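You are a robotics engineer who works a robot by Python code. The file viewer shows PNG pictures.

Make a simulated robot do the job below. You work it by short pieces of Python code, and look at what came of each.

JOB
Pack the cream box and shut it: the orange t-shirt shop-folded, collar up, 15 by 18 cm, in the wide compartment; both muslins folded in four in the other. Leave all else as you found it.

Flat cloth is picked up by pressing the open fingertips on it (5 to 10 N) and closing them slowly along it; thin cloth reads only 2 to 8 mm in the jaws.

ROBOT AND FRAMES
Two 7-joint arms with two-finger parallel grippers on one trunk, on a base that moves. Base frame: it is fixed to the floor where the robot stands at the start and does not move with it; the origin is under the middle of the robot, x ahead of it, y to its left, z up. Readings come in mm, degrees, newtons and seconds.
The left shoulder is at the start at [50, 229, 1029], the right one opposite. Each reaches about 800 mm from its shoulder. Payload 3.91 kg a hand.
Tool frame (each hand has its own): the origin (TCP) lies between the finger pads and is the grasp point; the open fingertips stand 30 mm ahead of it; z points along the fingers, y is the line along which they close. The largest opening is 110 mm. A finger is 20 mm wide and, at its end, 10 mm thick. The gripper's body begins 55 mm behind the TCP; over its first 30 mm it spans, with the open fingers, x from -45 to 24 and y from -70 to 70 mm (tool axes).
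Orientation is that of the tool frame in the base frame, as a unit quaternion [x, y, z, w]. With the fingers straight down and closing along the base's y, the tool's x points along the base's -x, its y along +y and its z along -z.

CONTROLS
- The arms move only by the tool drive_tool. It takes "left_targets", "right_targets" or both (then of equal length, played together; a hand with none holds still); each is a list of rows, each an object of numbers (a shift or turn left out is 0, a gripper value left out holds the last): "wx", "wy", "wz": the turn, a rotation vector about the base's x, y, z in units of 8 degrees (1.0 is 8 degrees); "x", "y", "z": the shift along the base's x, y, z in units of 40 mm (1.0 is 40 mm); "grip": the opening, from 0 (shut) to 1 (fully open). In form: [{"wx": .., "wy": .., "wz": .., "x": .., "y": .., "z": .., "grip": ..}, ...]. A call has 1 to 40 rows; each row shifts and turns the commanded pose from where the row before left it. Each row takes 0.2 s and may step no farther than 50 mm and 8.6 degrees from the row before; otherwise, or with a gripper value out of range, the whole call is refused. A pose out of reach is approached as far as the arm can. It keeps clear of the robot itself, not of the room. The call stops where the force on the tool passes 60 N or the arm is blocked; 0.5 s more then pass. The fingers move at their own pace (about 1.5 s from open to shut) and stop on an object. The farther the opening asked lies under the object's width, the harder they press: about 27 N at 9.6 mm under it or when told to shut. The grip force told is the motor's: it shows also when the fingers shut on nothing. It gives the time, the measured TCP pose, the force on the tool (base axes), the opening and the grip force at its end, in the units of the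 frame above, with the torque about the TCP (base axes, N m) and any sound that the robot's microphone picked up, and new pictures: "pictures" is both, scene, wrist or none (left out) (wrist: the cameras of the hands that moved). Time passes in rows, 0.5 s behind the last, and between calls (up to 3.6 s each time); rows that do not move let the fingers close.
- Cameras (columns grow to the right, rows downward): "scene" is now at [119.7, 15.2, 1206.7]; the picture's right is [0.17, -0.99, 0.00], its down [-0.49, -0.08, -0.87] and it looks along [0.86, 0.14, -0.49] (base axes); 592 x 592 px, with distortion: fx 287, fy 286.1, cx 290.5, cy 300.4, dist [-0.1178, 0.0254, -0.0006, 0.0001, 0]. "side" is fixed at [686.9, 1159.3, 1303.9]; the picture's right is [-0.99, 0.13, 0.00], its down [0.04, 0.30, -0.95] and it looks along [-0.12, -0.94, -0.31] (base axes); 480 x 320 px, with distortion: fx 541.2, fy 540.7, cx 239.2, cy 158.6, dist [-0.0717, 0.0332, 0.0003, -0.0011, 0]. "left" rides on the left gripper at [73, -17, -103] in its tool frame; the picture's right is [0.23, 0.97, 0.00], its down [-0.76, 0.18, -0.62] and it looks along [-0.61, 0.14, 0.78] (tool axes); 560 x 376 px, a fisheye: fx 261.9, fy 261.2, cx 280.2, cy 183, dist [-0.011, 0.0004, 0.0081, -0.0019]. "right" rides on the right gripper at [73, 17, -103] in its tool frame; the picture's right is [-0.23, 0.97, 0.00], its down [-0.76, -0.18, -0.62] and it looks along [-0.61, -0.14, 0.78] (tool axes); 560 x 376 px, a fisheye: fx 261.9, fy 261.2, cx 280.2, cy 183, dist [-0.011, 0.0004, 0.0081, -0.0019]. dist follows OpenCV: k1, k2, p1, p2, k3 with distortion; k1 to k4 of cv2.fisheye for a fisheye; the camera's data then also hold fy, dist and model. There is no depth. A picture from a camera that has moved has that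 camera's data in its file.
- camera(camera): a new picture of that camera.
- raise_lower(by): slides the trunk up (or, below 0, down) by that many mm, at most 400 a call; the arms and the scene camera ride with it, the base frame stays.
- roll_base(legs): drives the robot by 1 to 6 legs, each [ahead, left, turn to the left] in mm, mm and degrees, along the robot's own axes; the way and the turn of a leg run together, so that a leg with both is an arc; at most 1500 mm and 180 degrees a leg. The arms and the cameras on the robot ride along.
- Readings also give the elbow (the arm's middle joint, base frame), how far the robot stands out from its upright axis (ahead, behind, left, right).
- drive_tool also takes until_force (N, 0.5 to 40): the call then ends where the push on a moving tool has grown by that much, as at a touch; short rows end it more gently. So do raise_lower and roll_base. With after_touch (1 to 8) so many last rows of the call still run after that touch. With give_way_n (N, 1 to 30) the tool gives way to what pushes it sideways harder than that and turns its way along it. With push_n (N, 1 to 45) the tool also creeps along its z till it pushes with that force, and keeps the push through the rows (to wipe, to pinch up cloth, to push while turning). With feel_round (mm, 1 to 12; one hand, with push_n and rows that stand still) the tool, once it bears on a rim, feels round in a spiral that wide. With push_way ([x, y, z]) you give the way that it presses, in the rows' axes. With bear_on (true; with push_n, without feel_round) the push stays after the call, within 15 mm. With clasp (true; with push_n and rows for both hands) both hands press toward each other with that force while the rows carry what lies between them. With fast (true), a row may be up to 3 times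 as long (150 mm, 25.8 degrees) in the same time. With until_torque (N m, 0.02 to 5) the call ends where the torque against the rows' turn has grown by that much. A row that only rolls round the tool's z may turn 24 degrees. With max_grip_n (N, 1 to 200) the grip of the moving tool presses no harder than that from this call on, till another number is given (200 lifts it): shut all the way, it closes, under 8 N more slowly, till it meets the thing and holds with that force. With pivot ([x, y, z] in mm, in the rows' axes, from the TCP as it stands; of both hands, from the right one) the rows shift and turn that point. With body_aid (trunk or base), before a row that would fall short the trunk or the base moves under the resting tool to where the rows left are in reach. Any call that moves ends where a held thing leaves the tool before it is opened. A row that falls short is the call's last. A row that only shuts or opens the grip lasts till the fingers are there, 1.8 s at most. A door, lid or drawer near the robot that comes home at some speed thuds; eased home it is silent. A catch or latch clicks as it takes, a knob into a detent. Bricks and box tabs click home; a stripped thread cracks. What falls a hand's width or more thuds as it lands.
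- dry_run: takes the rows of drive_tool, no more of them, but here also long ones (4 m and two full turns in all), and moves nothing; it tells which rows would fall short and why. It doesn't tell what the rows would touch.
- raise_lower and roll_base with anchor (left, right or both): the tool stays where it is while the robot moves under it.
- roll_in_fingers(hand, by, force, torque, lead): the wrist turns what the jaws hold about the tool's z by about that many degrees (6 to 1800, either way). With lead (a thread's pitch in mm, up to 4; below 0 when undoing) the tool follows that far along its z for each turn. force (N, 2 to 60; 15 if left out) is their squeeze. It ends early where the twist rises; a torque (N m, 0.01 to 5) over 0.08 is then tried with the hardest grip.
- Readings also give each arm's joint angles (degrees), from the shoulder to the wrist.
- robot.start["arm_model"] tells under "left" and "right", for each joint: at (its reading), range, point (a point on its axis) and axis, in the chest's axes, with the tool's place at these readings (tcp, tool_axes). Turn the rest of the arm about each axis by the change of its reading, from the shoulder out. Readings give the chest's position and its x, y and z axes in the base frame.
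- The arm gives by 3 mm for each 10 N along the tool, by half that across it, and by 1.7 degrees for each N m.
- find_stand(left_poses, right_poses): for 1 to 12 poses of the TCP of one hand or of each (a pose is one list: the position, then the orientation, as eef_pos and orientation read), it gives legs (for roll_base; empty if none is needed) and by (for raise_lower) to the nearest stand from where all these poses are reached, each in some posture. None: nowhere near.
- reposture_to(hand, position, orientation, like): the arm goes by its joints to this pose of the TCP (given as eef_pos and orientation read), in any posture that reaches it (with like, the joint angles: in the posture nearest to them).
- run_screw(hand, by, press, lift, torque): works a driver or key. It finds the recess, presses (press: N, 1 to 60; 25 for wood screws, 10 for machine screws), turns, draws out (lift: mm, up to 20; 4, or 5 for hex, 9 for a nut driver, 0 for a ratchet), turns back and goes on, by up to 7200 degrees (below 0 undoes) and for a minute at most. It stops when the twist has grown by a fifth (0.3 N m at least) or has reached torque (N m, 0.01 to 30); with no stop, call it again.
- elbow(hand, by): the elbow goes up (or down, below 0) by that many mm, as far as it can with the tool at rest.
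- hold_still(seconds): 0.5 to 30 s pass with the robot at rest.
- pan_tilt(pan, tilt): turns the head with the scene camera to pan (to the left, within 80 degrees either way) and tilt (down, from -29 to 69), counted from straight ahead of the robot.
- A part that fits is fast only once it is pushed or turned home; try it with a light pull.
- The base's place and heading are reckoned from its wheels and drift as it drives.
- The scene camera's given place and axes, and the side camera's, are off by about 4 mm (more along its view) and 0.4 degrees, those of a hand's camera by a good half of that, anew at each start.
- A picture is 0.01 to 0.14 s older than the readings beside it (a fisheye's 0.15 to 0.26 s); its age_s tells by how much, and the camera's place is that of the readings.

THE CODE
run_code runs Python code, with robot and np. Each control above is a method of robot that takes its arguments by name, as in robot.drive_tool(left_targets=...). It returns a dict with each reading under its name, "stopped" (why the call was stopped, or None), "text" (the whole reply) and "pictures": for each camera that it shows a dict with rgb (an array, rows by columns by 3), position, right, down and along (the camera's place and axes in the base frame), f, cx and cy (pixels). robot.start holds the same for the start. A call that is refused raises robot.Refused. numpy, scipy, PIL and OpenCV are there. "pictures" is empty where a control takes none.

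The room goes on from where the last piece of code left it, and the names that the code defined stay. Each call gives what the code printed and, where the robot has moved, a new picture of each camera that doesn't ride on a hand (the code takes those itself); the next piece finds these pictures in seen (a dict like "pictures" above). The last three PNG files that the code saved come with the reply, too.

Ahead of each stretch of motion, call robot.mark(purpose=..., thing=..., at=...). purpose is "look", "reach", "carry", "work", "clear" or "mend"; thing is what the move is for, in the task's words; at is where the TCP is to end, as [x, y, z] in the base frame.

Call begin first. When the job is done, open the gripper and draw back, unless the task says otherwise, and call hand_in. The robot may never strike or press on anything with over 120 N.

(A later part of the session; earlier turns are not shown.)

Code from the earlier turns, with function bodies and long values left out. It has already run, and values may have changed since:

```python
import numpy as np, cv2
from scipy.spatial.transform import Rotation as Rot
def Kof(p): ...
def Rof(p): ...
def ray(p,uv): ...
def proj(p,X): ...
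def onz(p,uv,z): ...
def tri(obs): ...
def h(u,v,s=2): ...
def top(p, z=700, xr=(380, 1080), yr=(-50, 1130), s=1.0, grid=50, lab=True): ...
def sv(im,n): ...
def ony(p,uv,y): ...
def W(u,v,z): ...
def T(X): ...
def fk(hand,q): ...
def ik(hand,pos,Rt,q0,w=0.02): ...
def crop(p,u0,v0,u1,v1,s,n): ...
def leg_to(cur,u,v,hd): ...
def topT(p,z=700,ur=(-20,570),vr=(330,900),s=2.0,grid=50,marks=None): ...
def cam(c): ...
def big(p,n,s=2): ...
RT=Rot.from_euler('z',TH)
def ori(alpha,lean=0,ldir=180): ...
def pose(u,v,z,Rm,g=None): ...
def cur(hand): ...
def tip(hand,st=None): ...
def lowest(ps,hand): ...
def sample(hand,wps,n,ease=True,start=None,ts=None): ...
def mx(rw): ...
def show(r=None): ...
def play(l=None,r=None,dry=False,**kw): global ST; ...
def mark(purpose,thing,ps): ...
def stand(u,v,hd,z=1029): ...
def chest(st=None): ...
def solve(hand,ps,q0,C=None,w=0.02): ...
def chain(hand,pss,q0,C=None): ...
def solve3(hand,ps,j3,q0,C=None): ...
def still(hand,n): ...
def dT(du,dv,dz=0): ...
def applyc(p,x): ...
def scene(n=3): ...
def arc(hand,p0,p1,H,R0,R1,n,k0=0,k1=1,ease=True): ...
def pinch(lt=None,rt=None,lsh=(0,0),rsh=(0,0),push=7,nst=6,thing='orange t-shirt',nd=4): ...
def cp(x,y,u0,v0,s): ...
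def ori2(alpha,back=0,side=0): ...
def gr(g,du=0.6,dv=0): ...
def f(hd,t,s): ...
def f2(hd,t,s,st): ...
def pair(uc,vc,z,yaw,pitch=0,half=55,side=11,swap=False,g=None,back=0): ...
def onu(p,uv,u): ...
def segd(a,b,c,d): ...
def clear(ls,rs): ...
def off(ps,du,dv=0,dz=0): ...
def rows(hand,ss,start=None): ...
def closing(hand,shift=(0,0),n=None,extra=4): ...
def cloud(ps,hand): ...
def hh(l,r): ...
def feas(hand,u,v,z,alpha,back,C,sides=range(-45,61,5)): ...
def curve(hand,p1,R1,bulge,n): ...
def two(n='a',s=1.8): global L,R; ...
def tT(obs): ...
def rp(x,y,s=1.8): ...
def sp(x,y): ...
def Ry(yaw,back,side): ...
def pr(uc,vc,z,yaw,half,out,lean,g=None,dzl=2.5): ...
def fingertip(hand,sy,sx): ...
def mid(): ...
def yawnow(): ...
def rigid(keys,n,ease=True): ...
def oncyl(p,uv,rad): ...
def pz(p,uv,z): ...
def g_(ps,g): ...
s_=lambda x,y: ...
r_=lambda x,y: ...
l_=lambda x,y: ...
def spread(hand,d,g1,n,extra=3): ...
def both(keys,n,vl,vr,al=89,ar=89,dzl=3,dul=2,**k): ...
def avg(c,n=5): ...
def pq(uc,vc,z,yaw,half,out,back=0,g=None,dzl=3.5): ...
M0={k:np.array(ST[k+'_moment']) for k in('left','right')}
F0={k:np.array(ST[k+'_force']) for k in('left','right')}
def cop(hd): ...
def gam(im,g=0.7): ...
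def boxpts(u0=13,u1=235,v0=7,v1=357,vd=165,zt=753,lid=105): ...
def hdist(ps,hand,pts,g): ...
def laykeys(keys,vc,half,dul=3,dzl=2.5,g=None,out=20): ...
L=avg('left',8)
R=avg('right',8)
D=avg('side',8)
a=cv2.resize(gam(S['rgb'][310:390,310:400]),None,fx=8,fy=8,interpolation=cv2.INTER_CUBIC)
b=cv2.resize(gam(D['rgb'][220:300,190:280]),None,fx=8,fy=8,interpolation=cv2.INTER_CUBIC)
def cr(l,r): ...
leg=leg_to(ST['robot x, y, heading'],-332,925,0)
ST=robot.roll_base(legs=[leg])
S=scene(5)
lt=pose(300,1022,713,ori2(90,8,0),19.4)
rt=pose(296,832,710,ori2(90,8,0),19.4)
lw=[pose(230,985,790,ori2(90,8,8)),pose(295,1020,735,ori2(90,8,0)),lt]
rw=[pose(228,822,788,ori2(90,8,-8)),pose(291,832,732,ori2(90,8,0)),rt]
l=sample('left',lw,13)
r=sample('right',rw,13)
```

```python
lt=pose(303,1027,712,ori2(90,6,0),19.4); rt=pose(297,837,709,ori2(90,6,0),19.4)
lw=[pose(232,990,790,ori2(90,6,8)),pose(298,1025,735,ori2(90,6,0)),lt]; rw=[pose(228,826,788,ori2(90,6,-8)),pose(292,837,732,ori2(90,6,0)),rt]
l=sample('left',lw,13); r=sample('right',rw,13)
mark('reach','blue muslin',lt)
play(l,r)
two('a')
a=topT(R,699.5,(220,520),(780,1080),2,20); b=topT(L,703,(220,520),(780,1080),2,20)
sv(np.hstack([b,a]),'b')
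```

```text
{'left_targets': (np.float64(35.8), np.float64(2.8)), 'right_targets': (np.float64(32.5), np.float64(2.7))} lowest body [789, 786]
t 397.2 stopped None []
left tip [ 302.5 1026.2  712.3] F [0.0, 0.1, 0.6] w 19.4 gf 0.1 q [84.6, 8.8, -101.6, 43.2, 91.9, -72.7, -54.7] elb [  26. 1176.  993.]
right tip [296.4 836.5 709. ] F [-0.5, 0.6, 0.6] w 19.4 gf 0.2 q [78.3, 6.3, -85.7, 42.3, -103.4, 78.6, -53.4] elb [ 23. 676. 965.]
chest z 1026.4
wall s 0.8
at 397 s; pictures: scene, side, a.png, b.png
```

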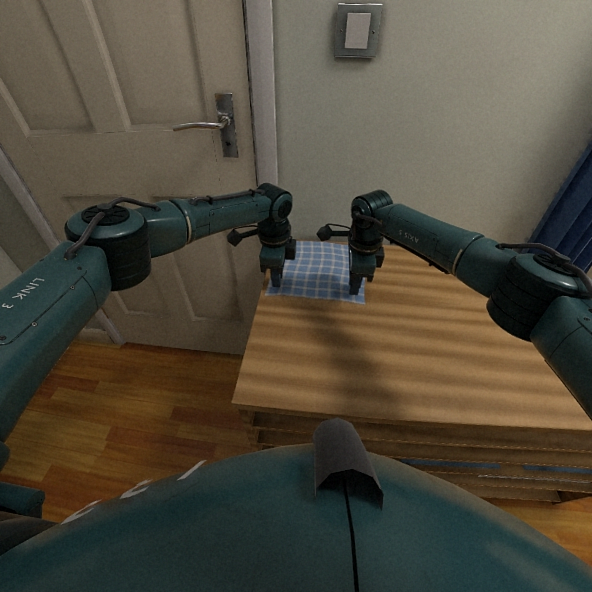

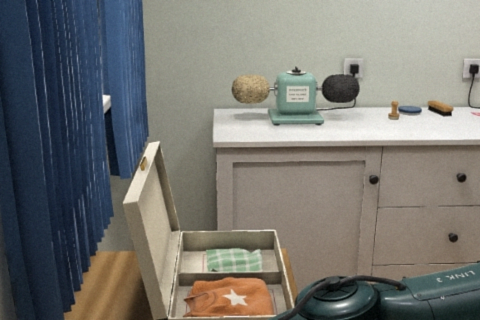

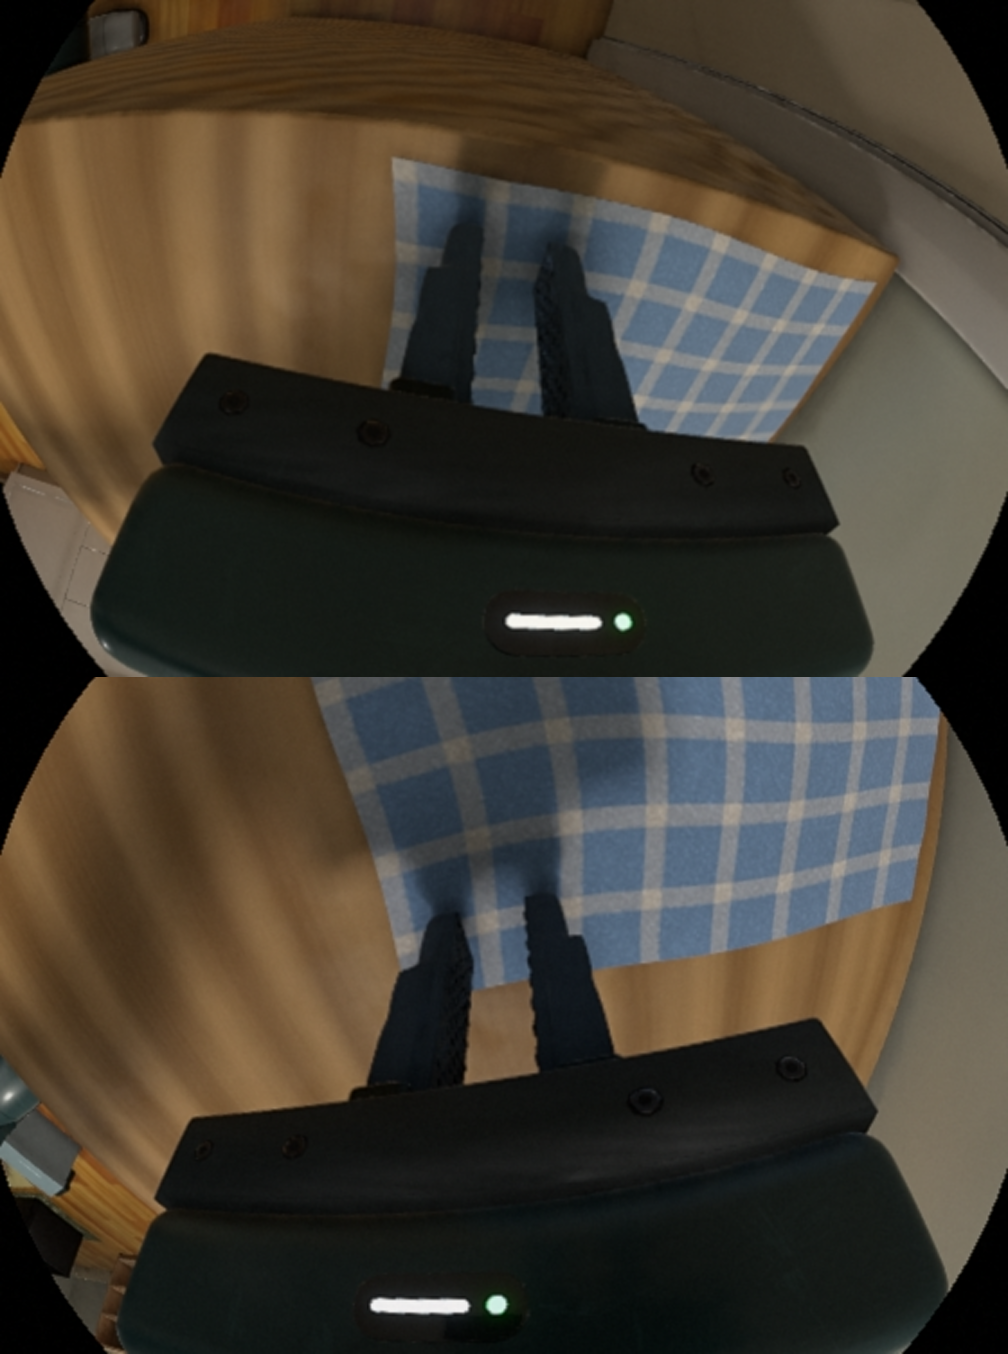

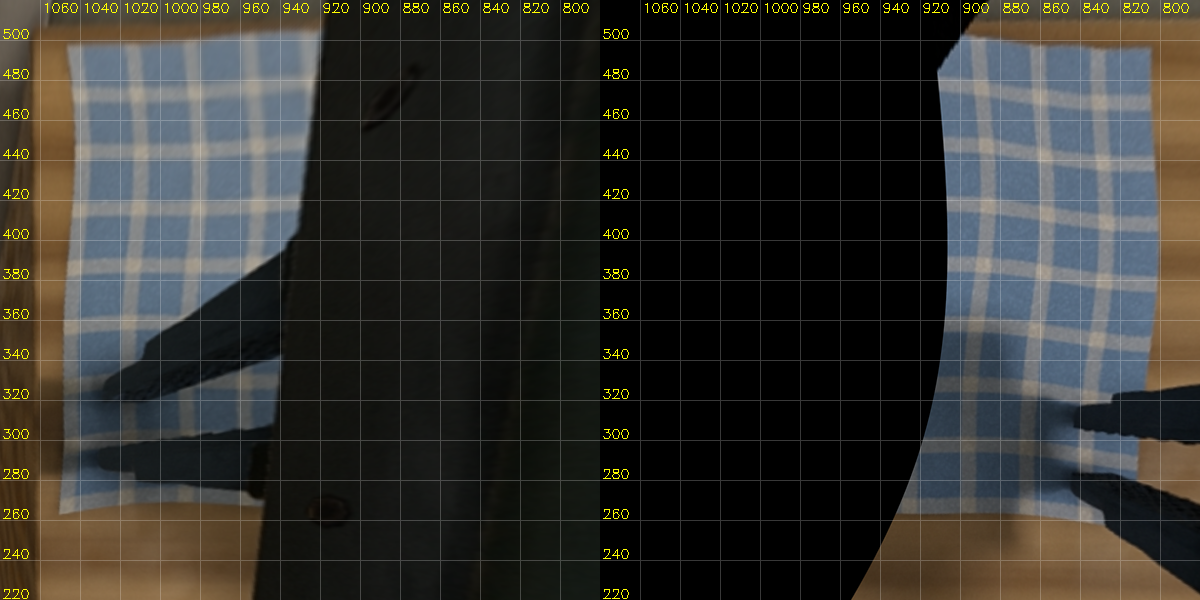

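```python
l=still('left',4)+sample('left',[off(cur('left'),-146,-8)],12); r=still('right',4)+sample('right',[off(cur('right'),-141,-8)],12)
mark('work','blue muslin',l[-1])
play(l,r,push_n=5,push_way=[0,0,-1])
two('a')
a=topT(R,699.5,(90,390),(780,1080),2,20); b=topT(L,703,(90,390),(780,1080),2,20)
sv(np.hstack([b,a]),'b')
```

```text
{'left_targets': (np.float64(19.2), np.float64(0.0)), 'right_targets': (np.float64(18.5), np.float64(0.0))} lowest body [789, 786]
t 400.8 stopped None []
left tip [ 157.8 1017.6  705.1] F [1.5, -1.0, 5.0] w 19.0 gf 0.0 q [86.7, 27.9, -104.2, 93.6, 79.9, -71.8, -21.6] elb [1.000e+00 1.276e+03 1.005e+03]
right tip [156.5 829.2 700.6] F [1.6, 1.4, 5.6] w 18.9 gf 0.1 q [74.8, 27.6, -89.2, 92.9, -109.6, 81.7, -23.7] elb [ -8. 565. 952.]
chest z 1026.4
wall s 2.5
at 401 s; pictures: scene, side, a.png, b.png
```

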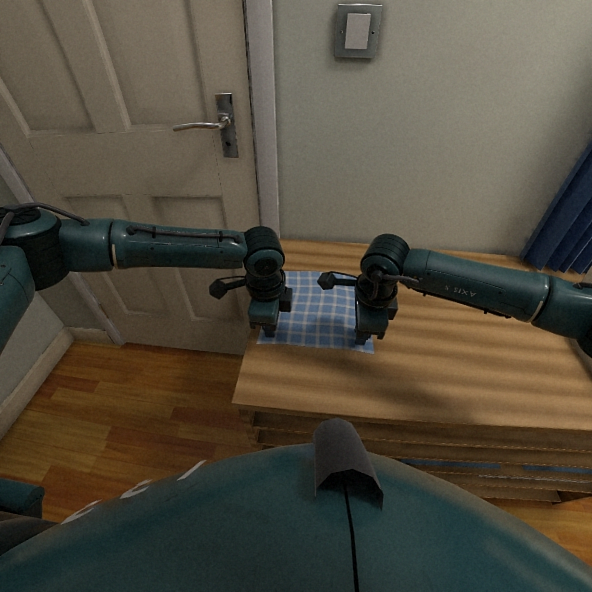

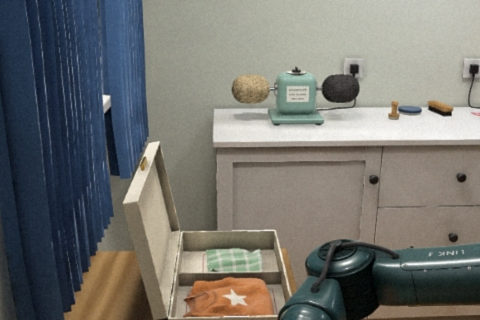

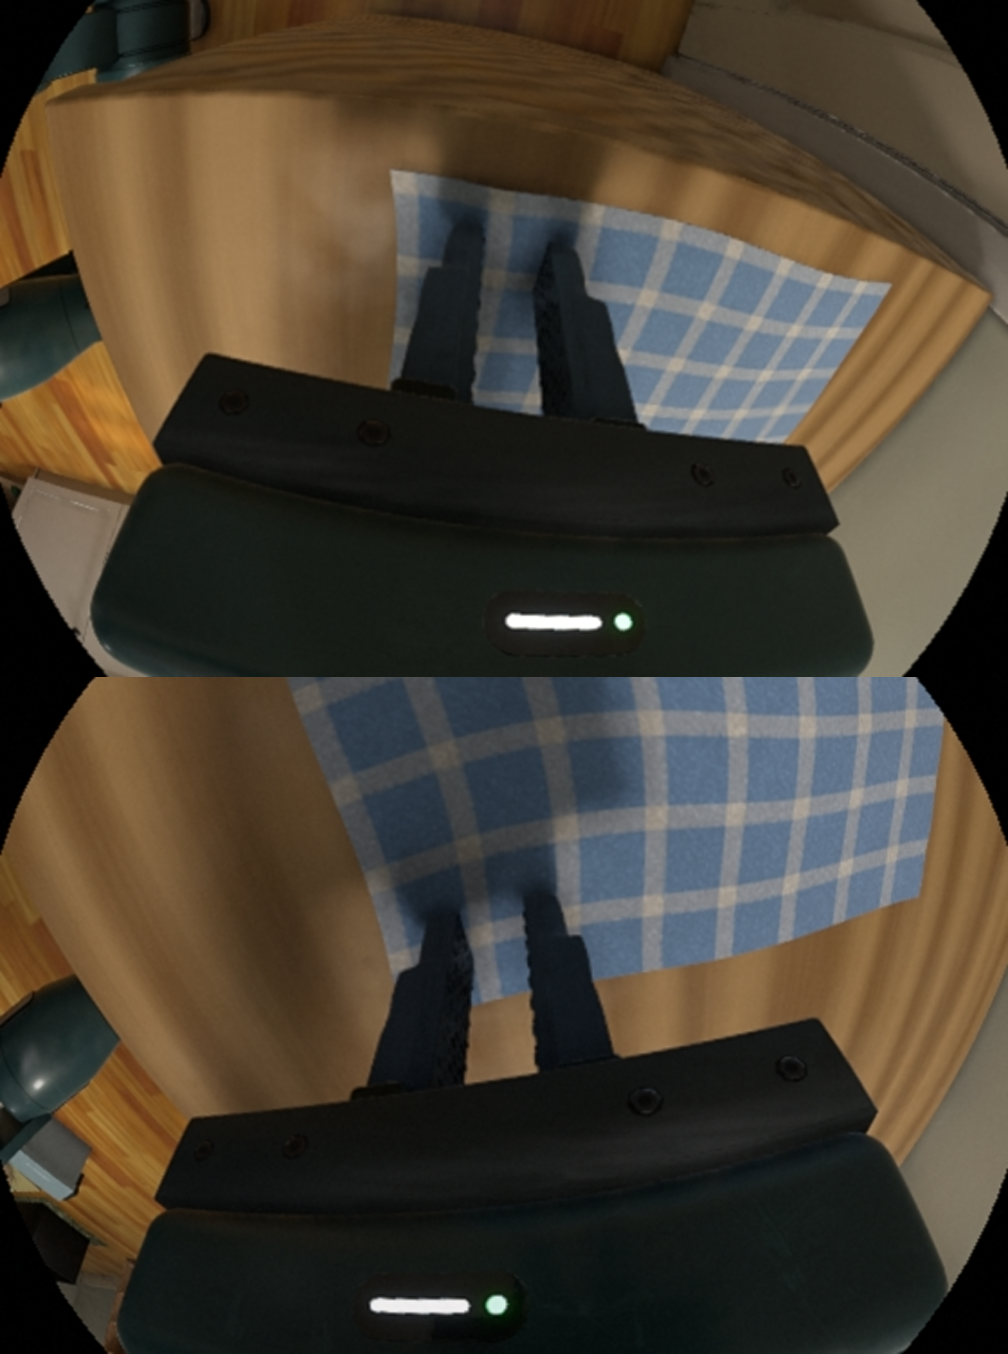

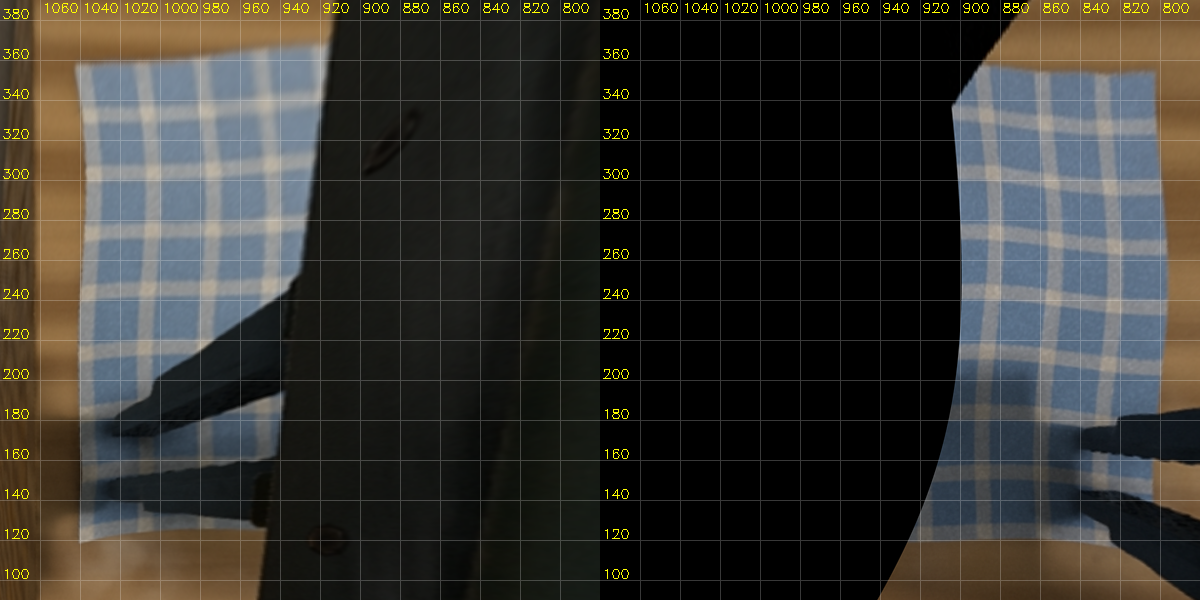

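```python
lt=pose(245.5,1024.5,709,ori2(90,0,0),42); rt=pose(238,811,705.5,ori2(90,0,0),42)
lw=[g_(off(cur('left'),3,0,14),20),pose(200,1021,728,ori2(90,3,0),36),g_(off(lt,-3,0,9),42),lt]
rw=[g_(off(cur('right'),3,0,14),20),pose(196,820,724,ori2(90,3,0),36),g_(off(rt,-3,0,9),42),rt]
l=sample('left',lw,9); r=sample('right',rw,9)
mark('reach','blue muslin',lt)
play(l,r)
for hd in('left','right'):
    M0[hd]=np.array(ST[hd+'_moment']); F0[hd]=np.array(ST[hd+'_force'])
two('a')
a=topT(R,699.5,(100,380),(780,920),4,20); b=topT(L,703,(100,380),(920,1060),4,20)
sv(np.hstack([b,a]),'b')
```

```text
{'left_targets': (np.float64(21.3), np.float64(1.4)), 'right_targets': (np.float64(20.5), np.float64(1.5))} lowest body [788, 783]
t 403.0 stopped None []
left tip [ 244.6 1025.5  705.4] F [0.2, -0.5, 0.3] w 41.8 gf 0.1 q [84.3, 15.7, -100.6, 59.2, 91.5, -77.0, -45.7] elb [  21. 1213.  993.]
right tip [237.5 811.  702.8] F [-0.4, 0.5, 0.3] w 41.4 gf 0.2 q [76.9, 17.2, -86.6, 61.4, -100.6, 84.0, -45.8] elb [ 12. 618. 960.]
chest z 1027.0
wall s 0.9
at 403 s; pictures: scene, side, a.png, b.png
```

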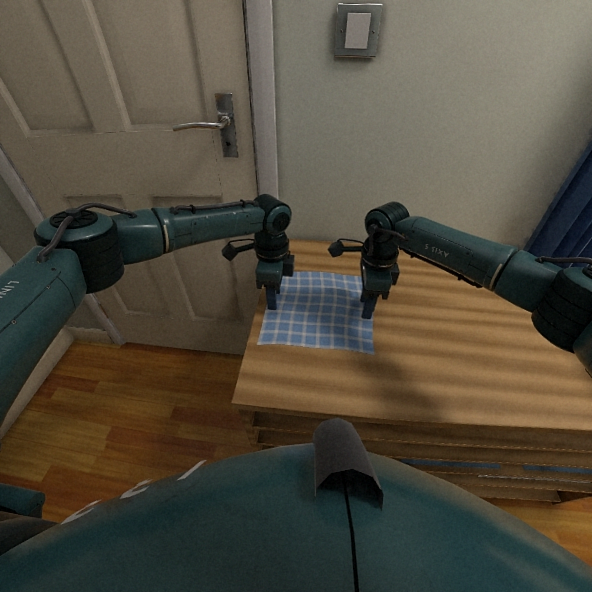

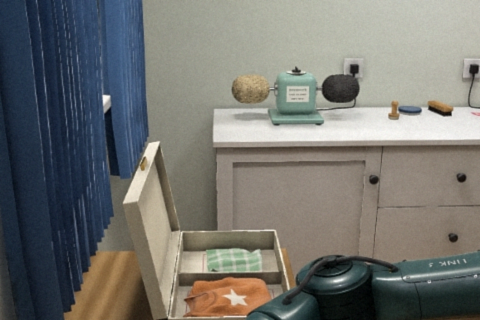

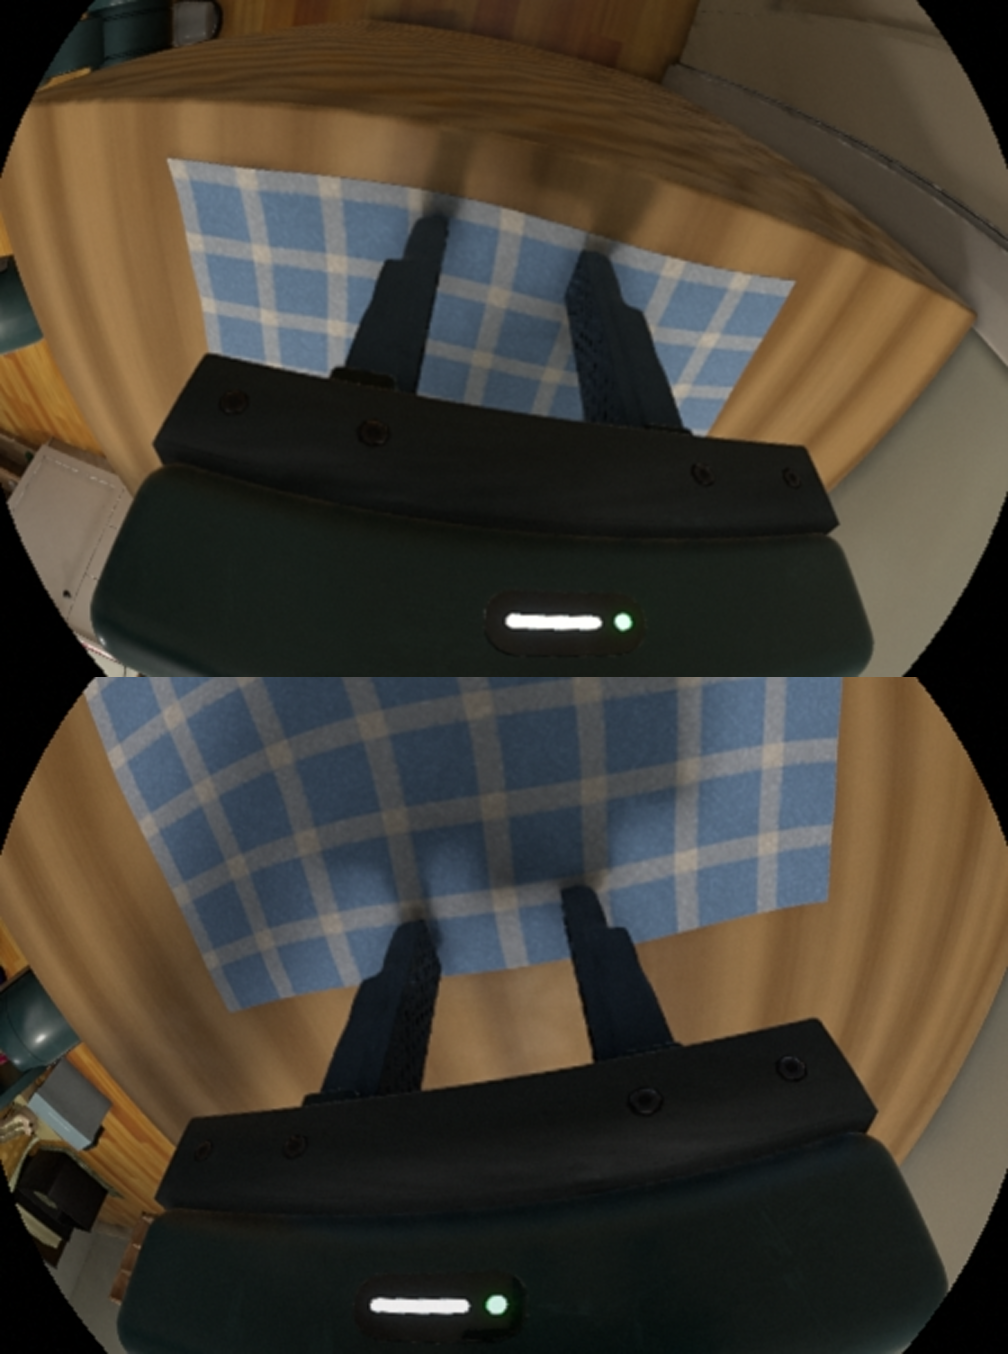

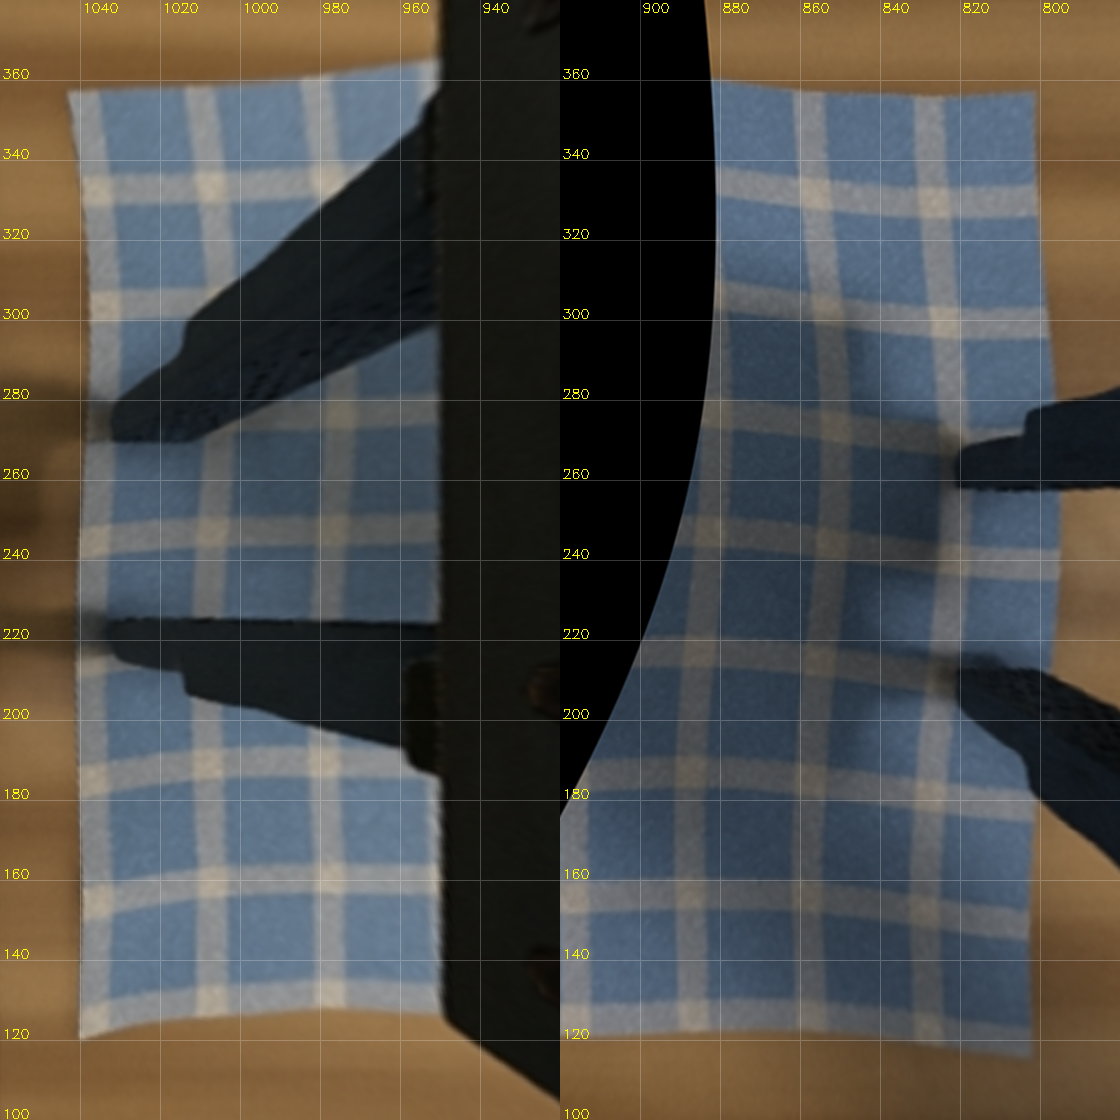

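```python
rt=g_(off(cur('right'),4,0,0),42)
mark('work','blue muslin',rt)
play(still('left',5),[rt]*5,push_n=8,push_way=[0,0,-1])
cop('left');cop('right')
two('a')
a=topT(R,699.5,(190,290),(780,920),4,20); b=topT(L,703,(190,290),(920,1060),4,20)
sv(np.hstack([b,a]),'b')
```

```text
{'left_targets': (np.float64(0.0), np.float64(0.0)), 'right_targets': (np.float64(4.0), np.float64(0.0))} lowest body [790, 787]
t 404.1 stopped None []
left tip [ 244.6 1025.1  702. ] F [-0.4, 0.4, 8.7] w 41.8 gf 0.6 q [83.7, 15.3, -100.5, 58.3, 91.3, -76.8, -46.1] elb [  21. 1211.  991.]
right tip [241.7 810.3 698.3] F [-1.8, -0.1, 9.0] w 41.4 gf 0.1 q [76.5, 16.4, -86.7, 59.4, -100.9, 83.2, -46.8] elb [ 13. 622. 958.]
chest z 1027.4
wall s 0.9
left F [-0.6  0.9  8.4] M [-0.03  0.18  0.  ] centre of pressure along tool y -18.6 tilt y -0.17
right F [-1.4 -0.6  8.7] M [-0.05 -0.03 -0.03] centre of pressure along tool y 8.6 tilt y 0.01
at 404 s; pictures: scene, side, a.png, b.png
```

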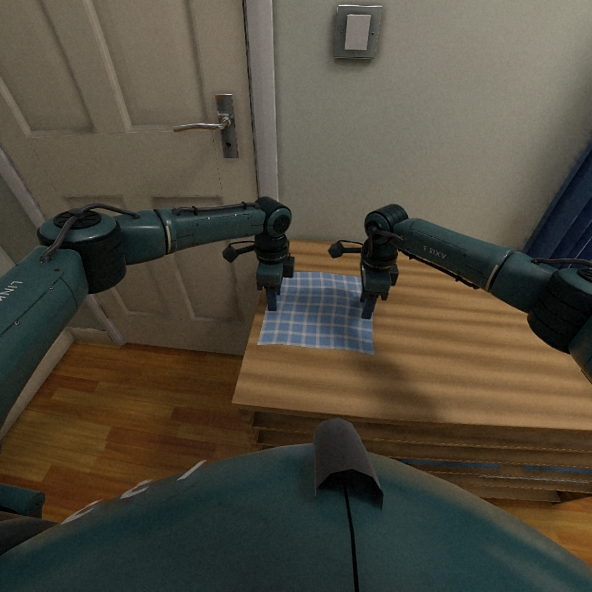

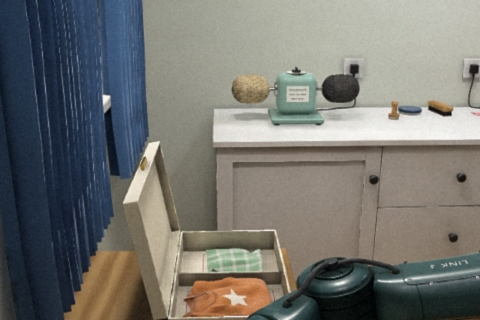

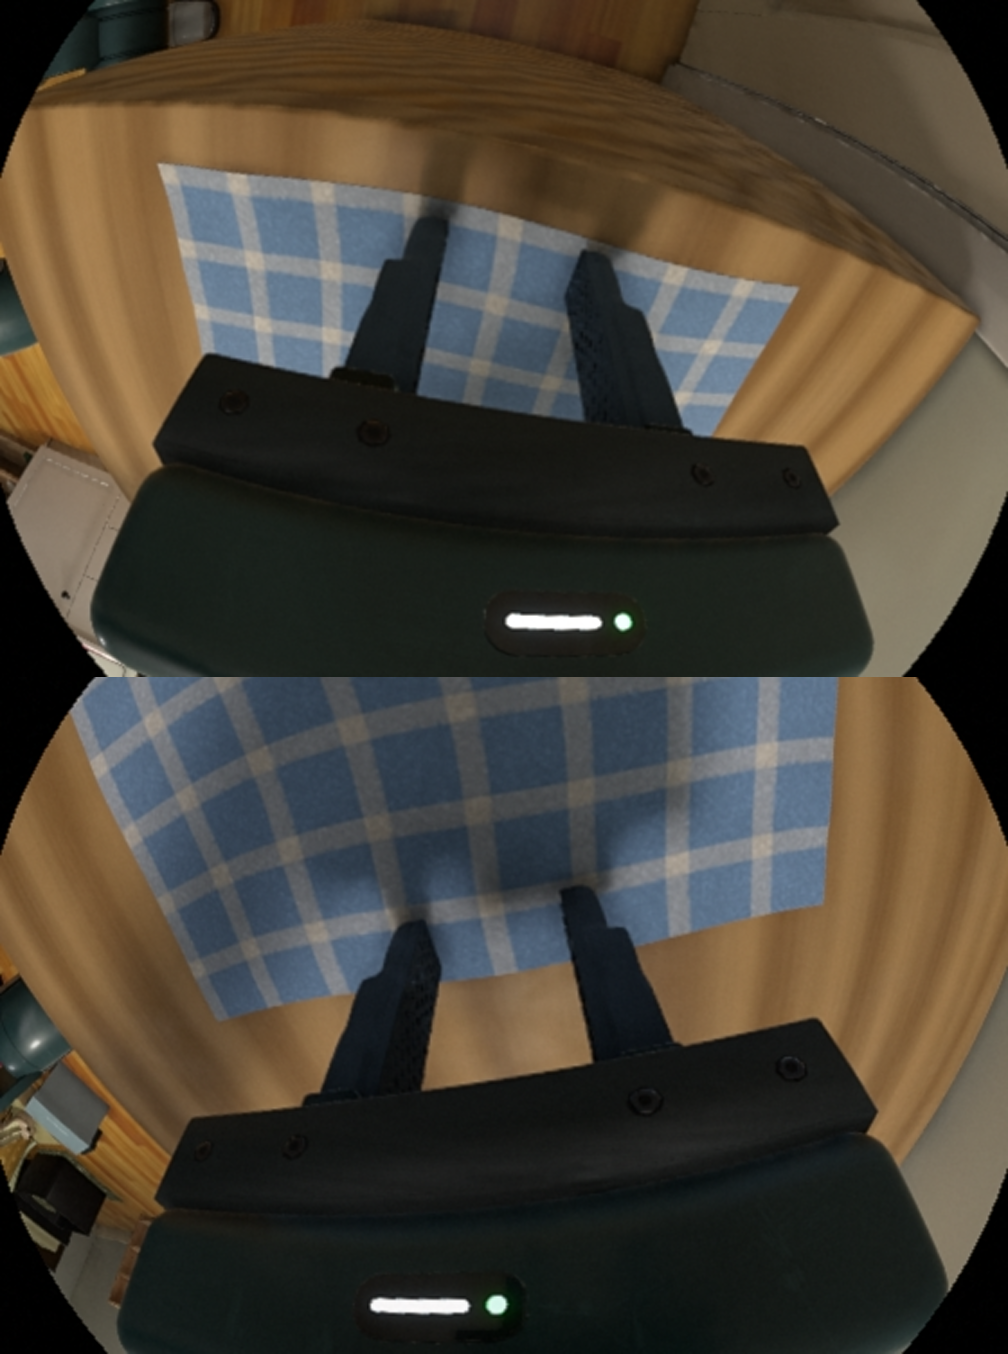

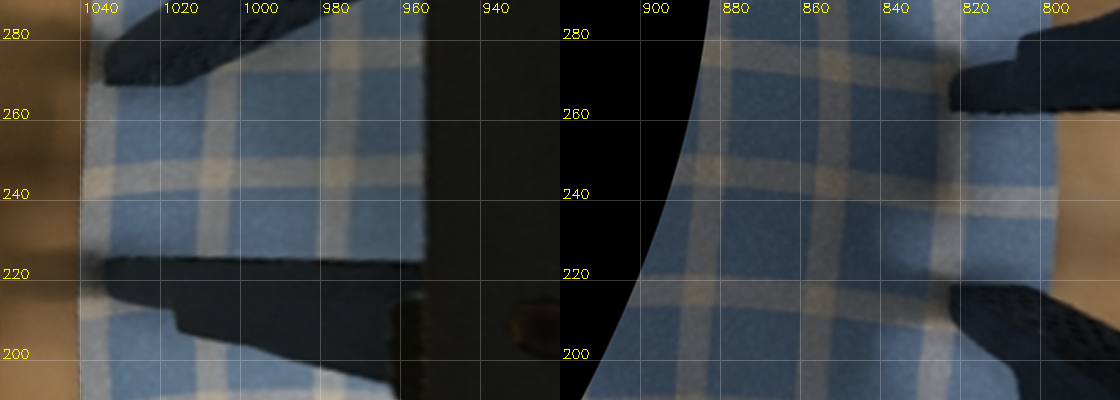

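```python
c=cur('left'); t0=tip('left'); Rl=RT*Rot.from_euler('y',0.3,degrees=True)*RT.inv()*c[1]
p0=pose(*t0,Rl,42)
l=[p0]+[(p0[0]+dT(17.5*(i+1)/10,0),Rl,42*(1-(i+1)/10)) for i in range(10)]; l+=[l[-1]]*4
r=still('right',1)+closing('right',(17.5,0),10,4)
mark('work','blue muslin',l[-1])
play(l,r,push_n=8,push_way=[0,0,-1])
two('a'); S=scene(4)
sv(topT(S,701,(80,420),(750,1080),3),'c')
```

```text
{'left_targets': (np.float64(1.8), np.float64(0.3)), 'right_targets': (np.float64(1.8), np.float64(0.0))} lowest body [786, 783]
t 407.3 stopped None []
left tip [ 261.6 1025.2  701.6] F [-0.9, 0.1, 7.9] w 1.9 gf 26.6 q [83.0, 11.8, -99.5, 50.3, 91.8, -77.8, -51.1] elb [  24. 1192.  986.]
right tip [257.9 810.3 698.2] F [-2.5, 0.9, 8.2] w 1.9 gf 27.4 q [77.0, 13.0, -86.5, 51.7, -100.3, 83.1, -51.1] elb [ 17. 640. 959.]
chest z 1027.2
wall s 4.3
at 407 s; pictures: scene, side, a.png, c.png
```

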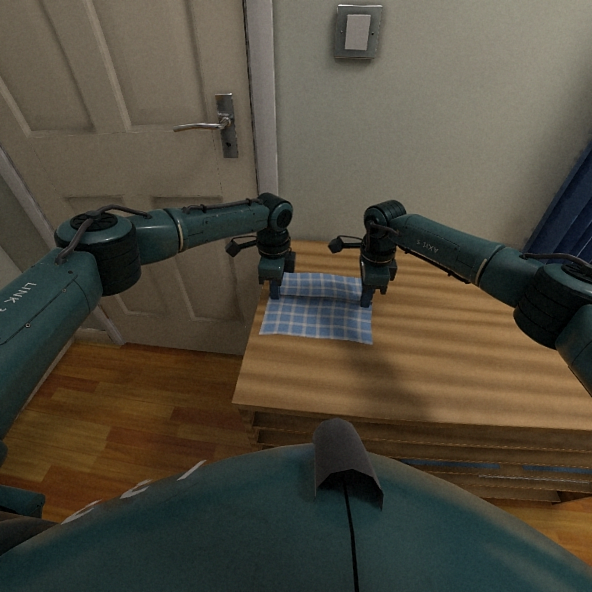

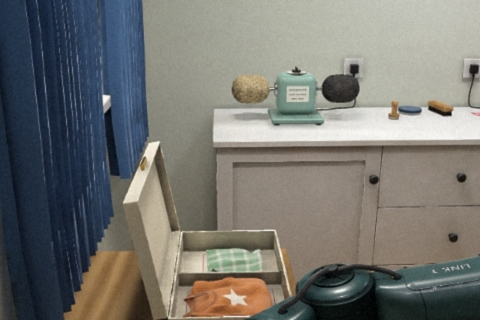

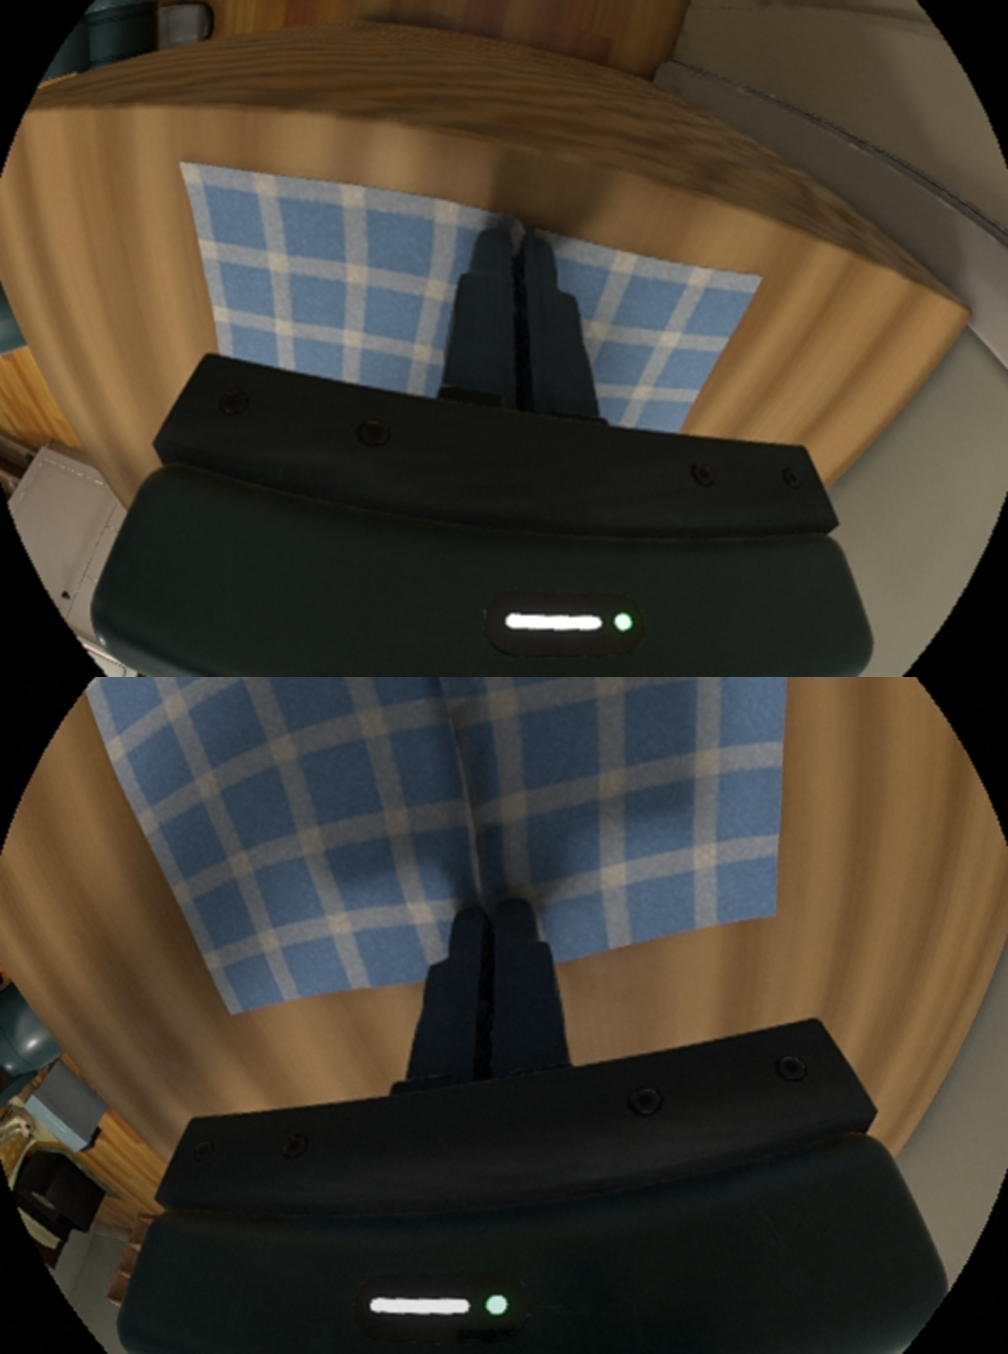

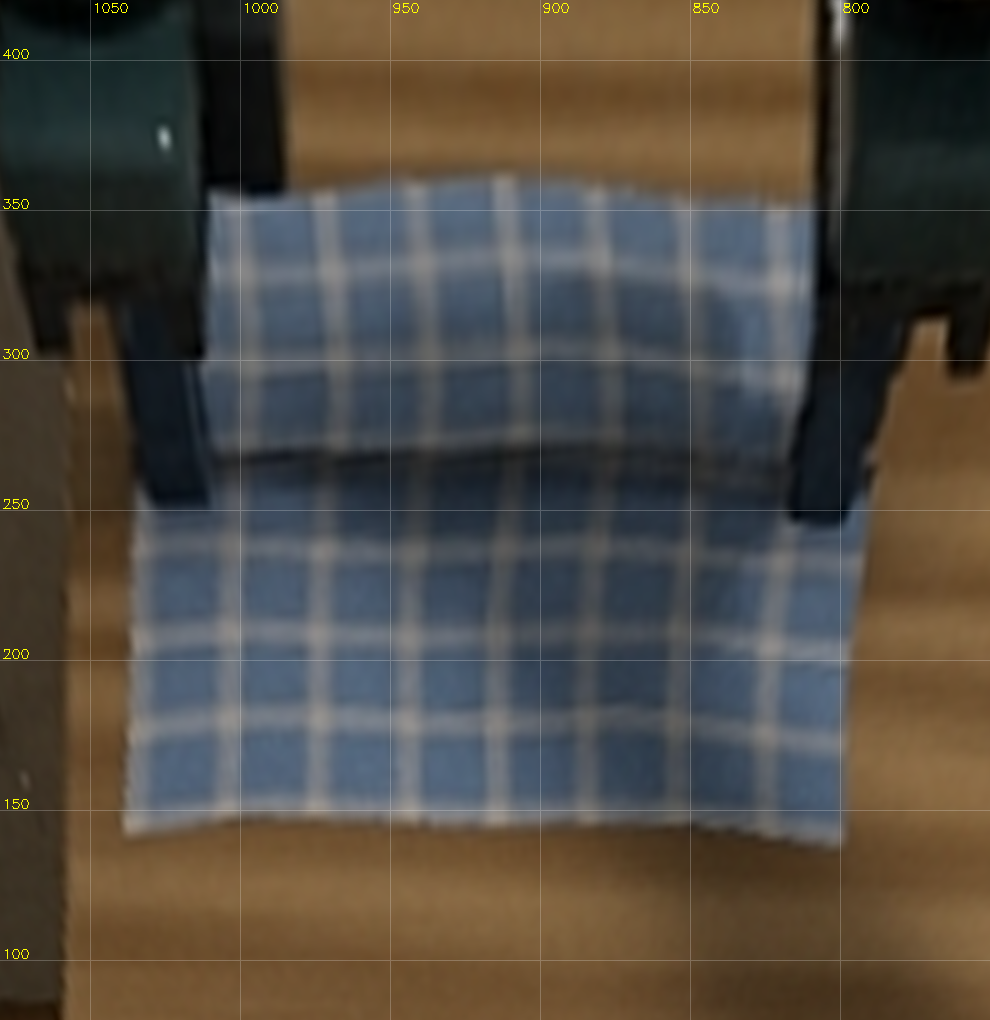

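```python
a=topT(R,699.5,(120,380),(780,920),4,20); b=topT(L,703,(120,380),(920,1060),4,20)
sv(np.hstack([b,a]),'b')
print(pz(L,h(180,162,1.8),703),pz(L,h(762,276,1.8),703),tip('left'))
print(pz(R,rp(231,1014),699.5),pz(R,rp(777,915),699.5),tip('right'))
```

```text
[ 146.1 1041.   703. ] [ 354.  1041.7  703. ] [ 261.61549126 1025.18541703  701.60101958]
[140.7 803.1 699.5] [352.8 800.2 699.5] [257.93968287 810.27282952 698.20101958]
at 407 s; pictures: b.png
```

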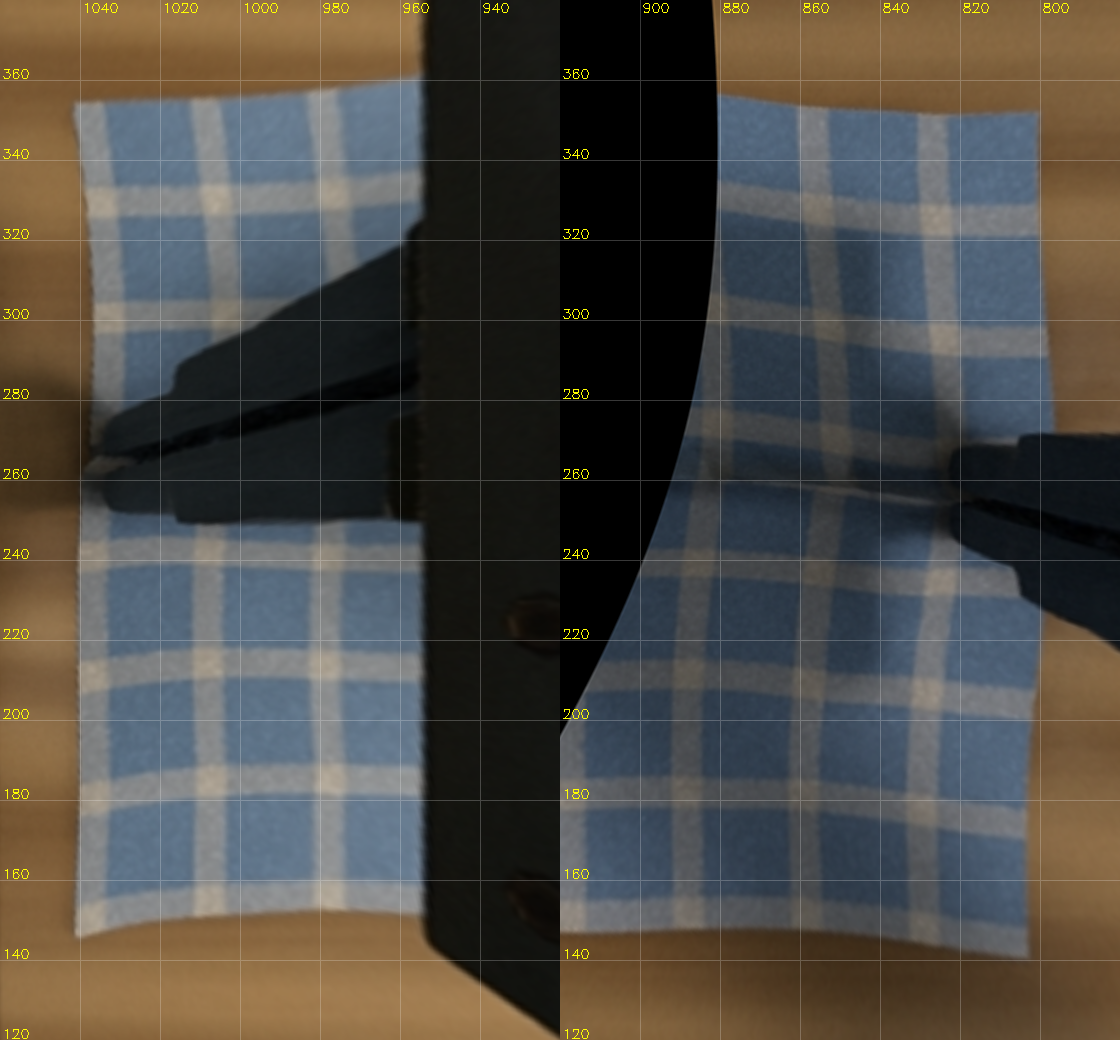

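```python
def ease(hd,du,g):
    c=cur(hd); return [(c[0]+dT(0,0,1.8),c[1],None),(c[0]+dT(du/2,0,2),c[1],g/2+1),(c[0]+dT(du,0,2),c[1],g),(c[0]+dT(du,0,2),c[1],g)]
l=ease('left',-6.5,15); r=ease('right',-6,14)
mark('mend','blue muslin',l[-1])
play(l,r)
two('a')
a=topT(R,699.5,(120,380),(780,920),4,20); b=topT(L,703,(120,380),(920,1060),4,20)
sv(np.hstack([b,a]),'b')
```

```text
{'left_targets': (np.float64(3.3), np.float64(0.0)), 'right_targets': (np.float64(3.0), np.float64(0.0))} lowest body [788, 784]
t 408.7 stopped None []
left tip [ 255.5 1025.2  701.9] F [1.4, 0.1, 5.3] w 15.4 gf 0.0 q [83.2, 13.3, -99.5, 53.5, 91.3, -77.6, -49.2] elb [  23. 1200.  987.]
right tip [253.2 810.5 698.3] F [0.8, 0.0, 5.0] w 14.2 gf 0.7 q [76.8, 14.5, -86.4, 54.8, -100.3, 82.9, -49.7] elb [ 16. 632. 959.]
chest z 1027.2
wall s 1.7
at 409 s; pictures: scene, side, a.png, b.png
```

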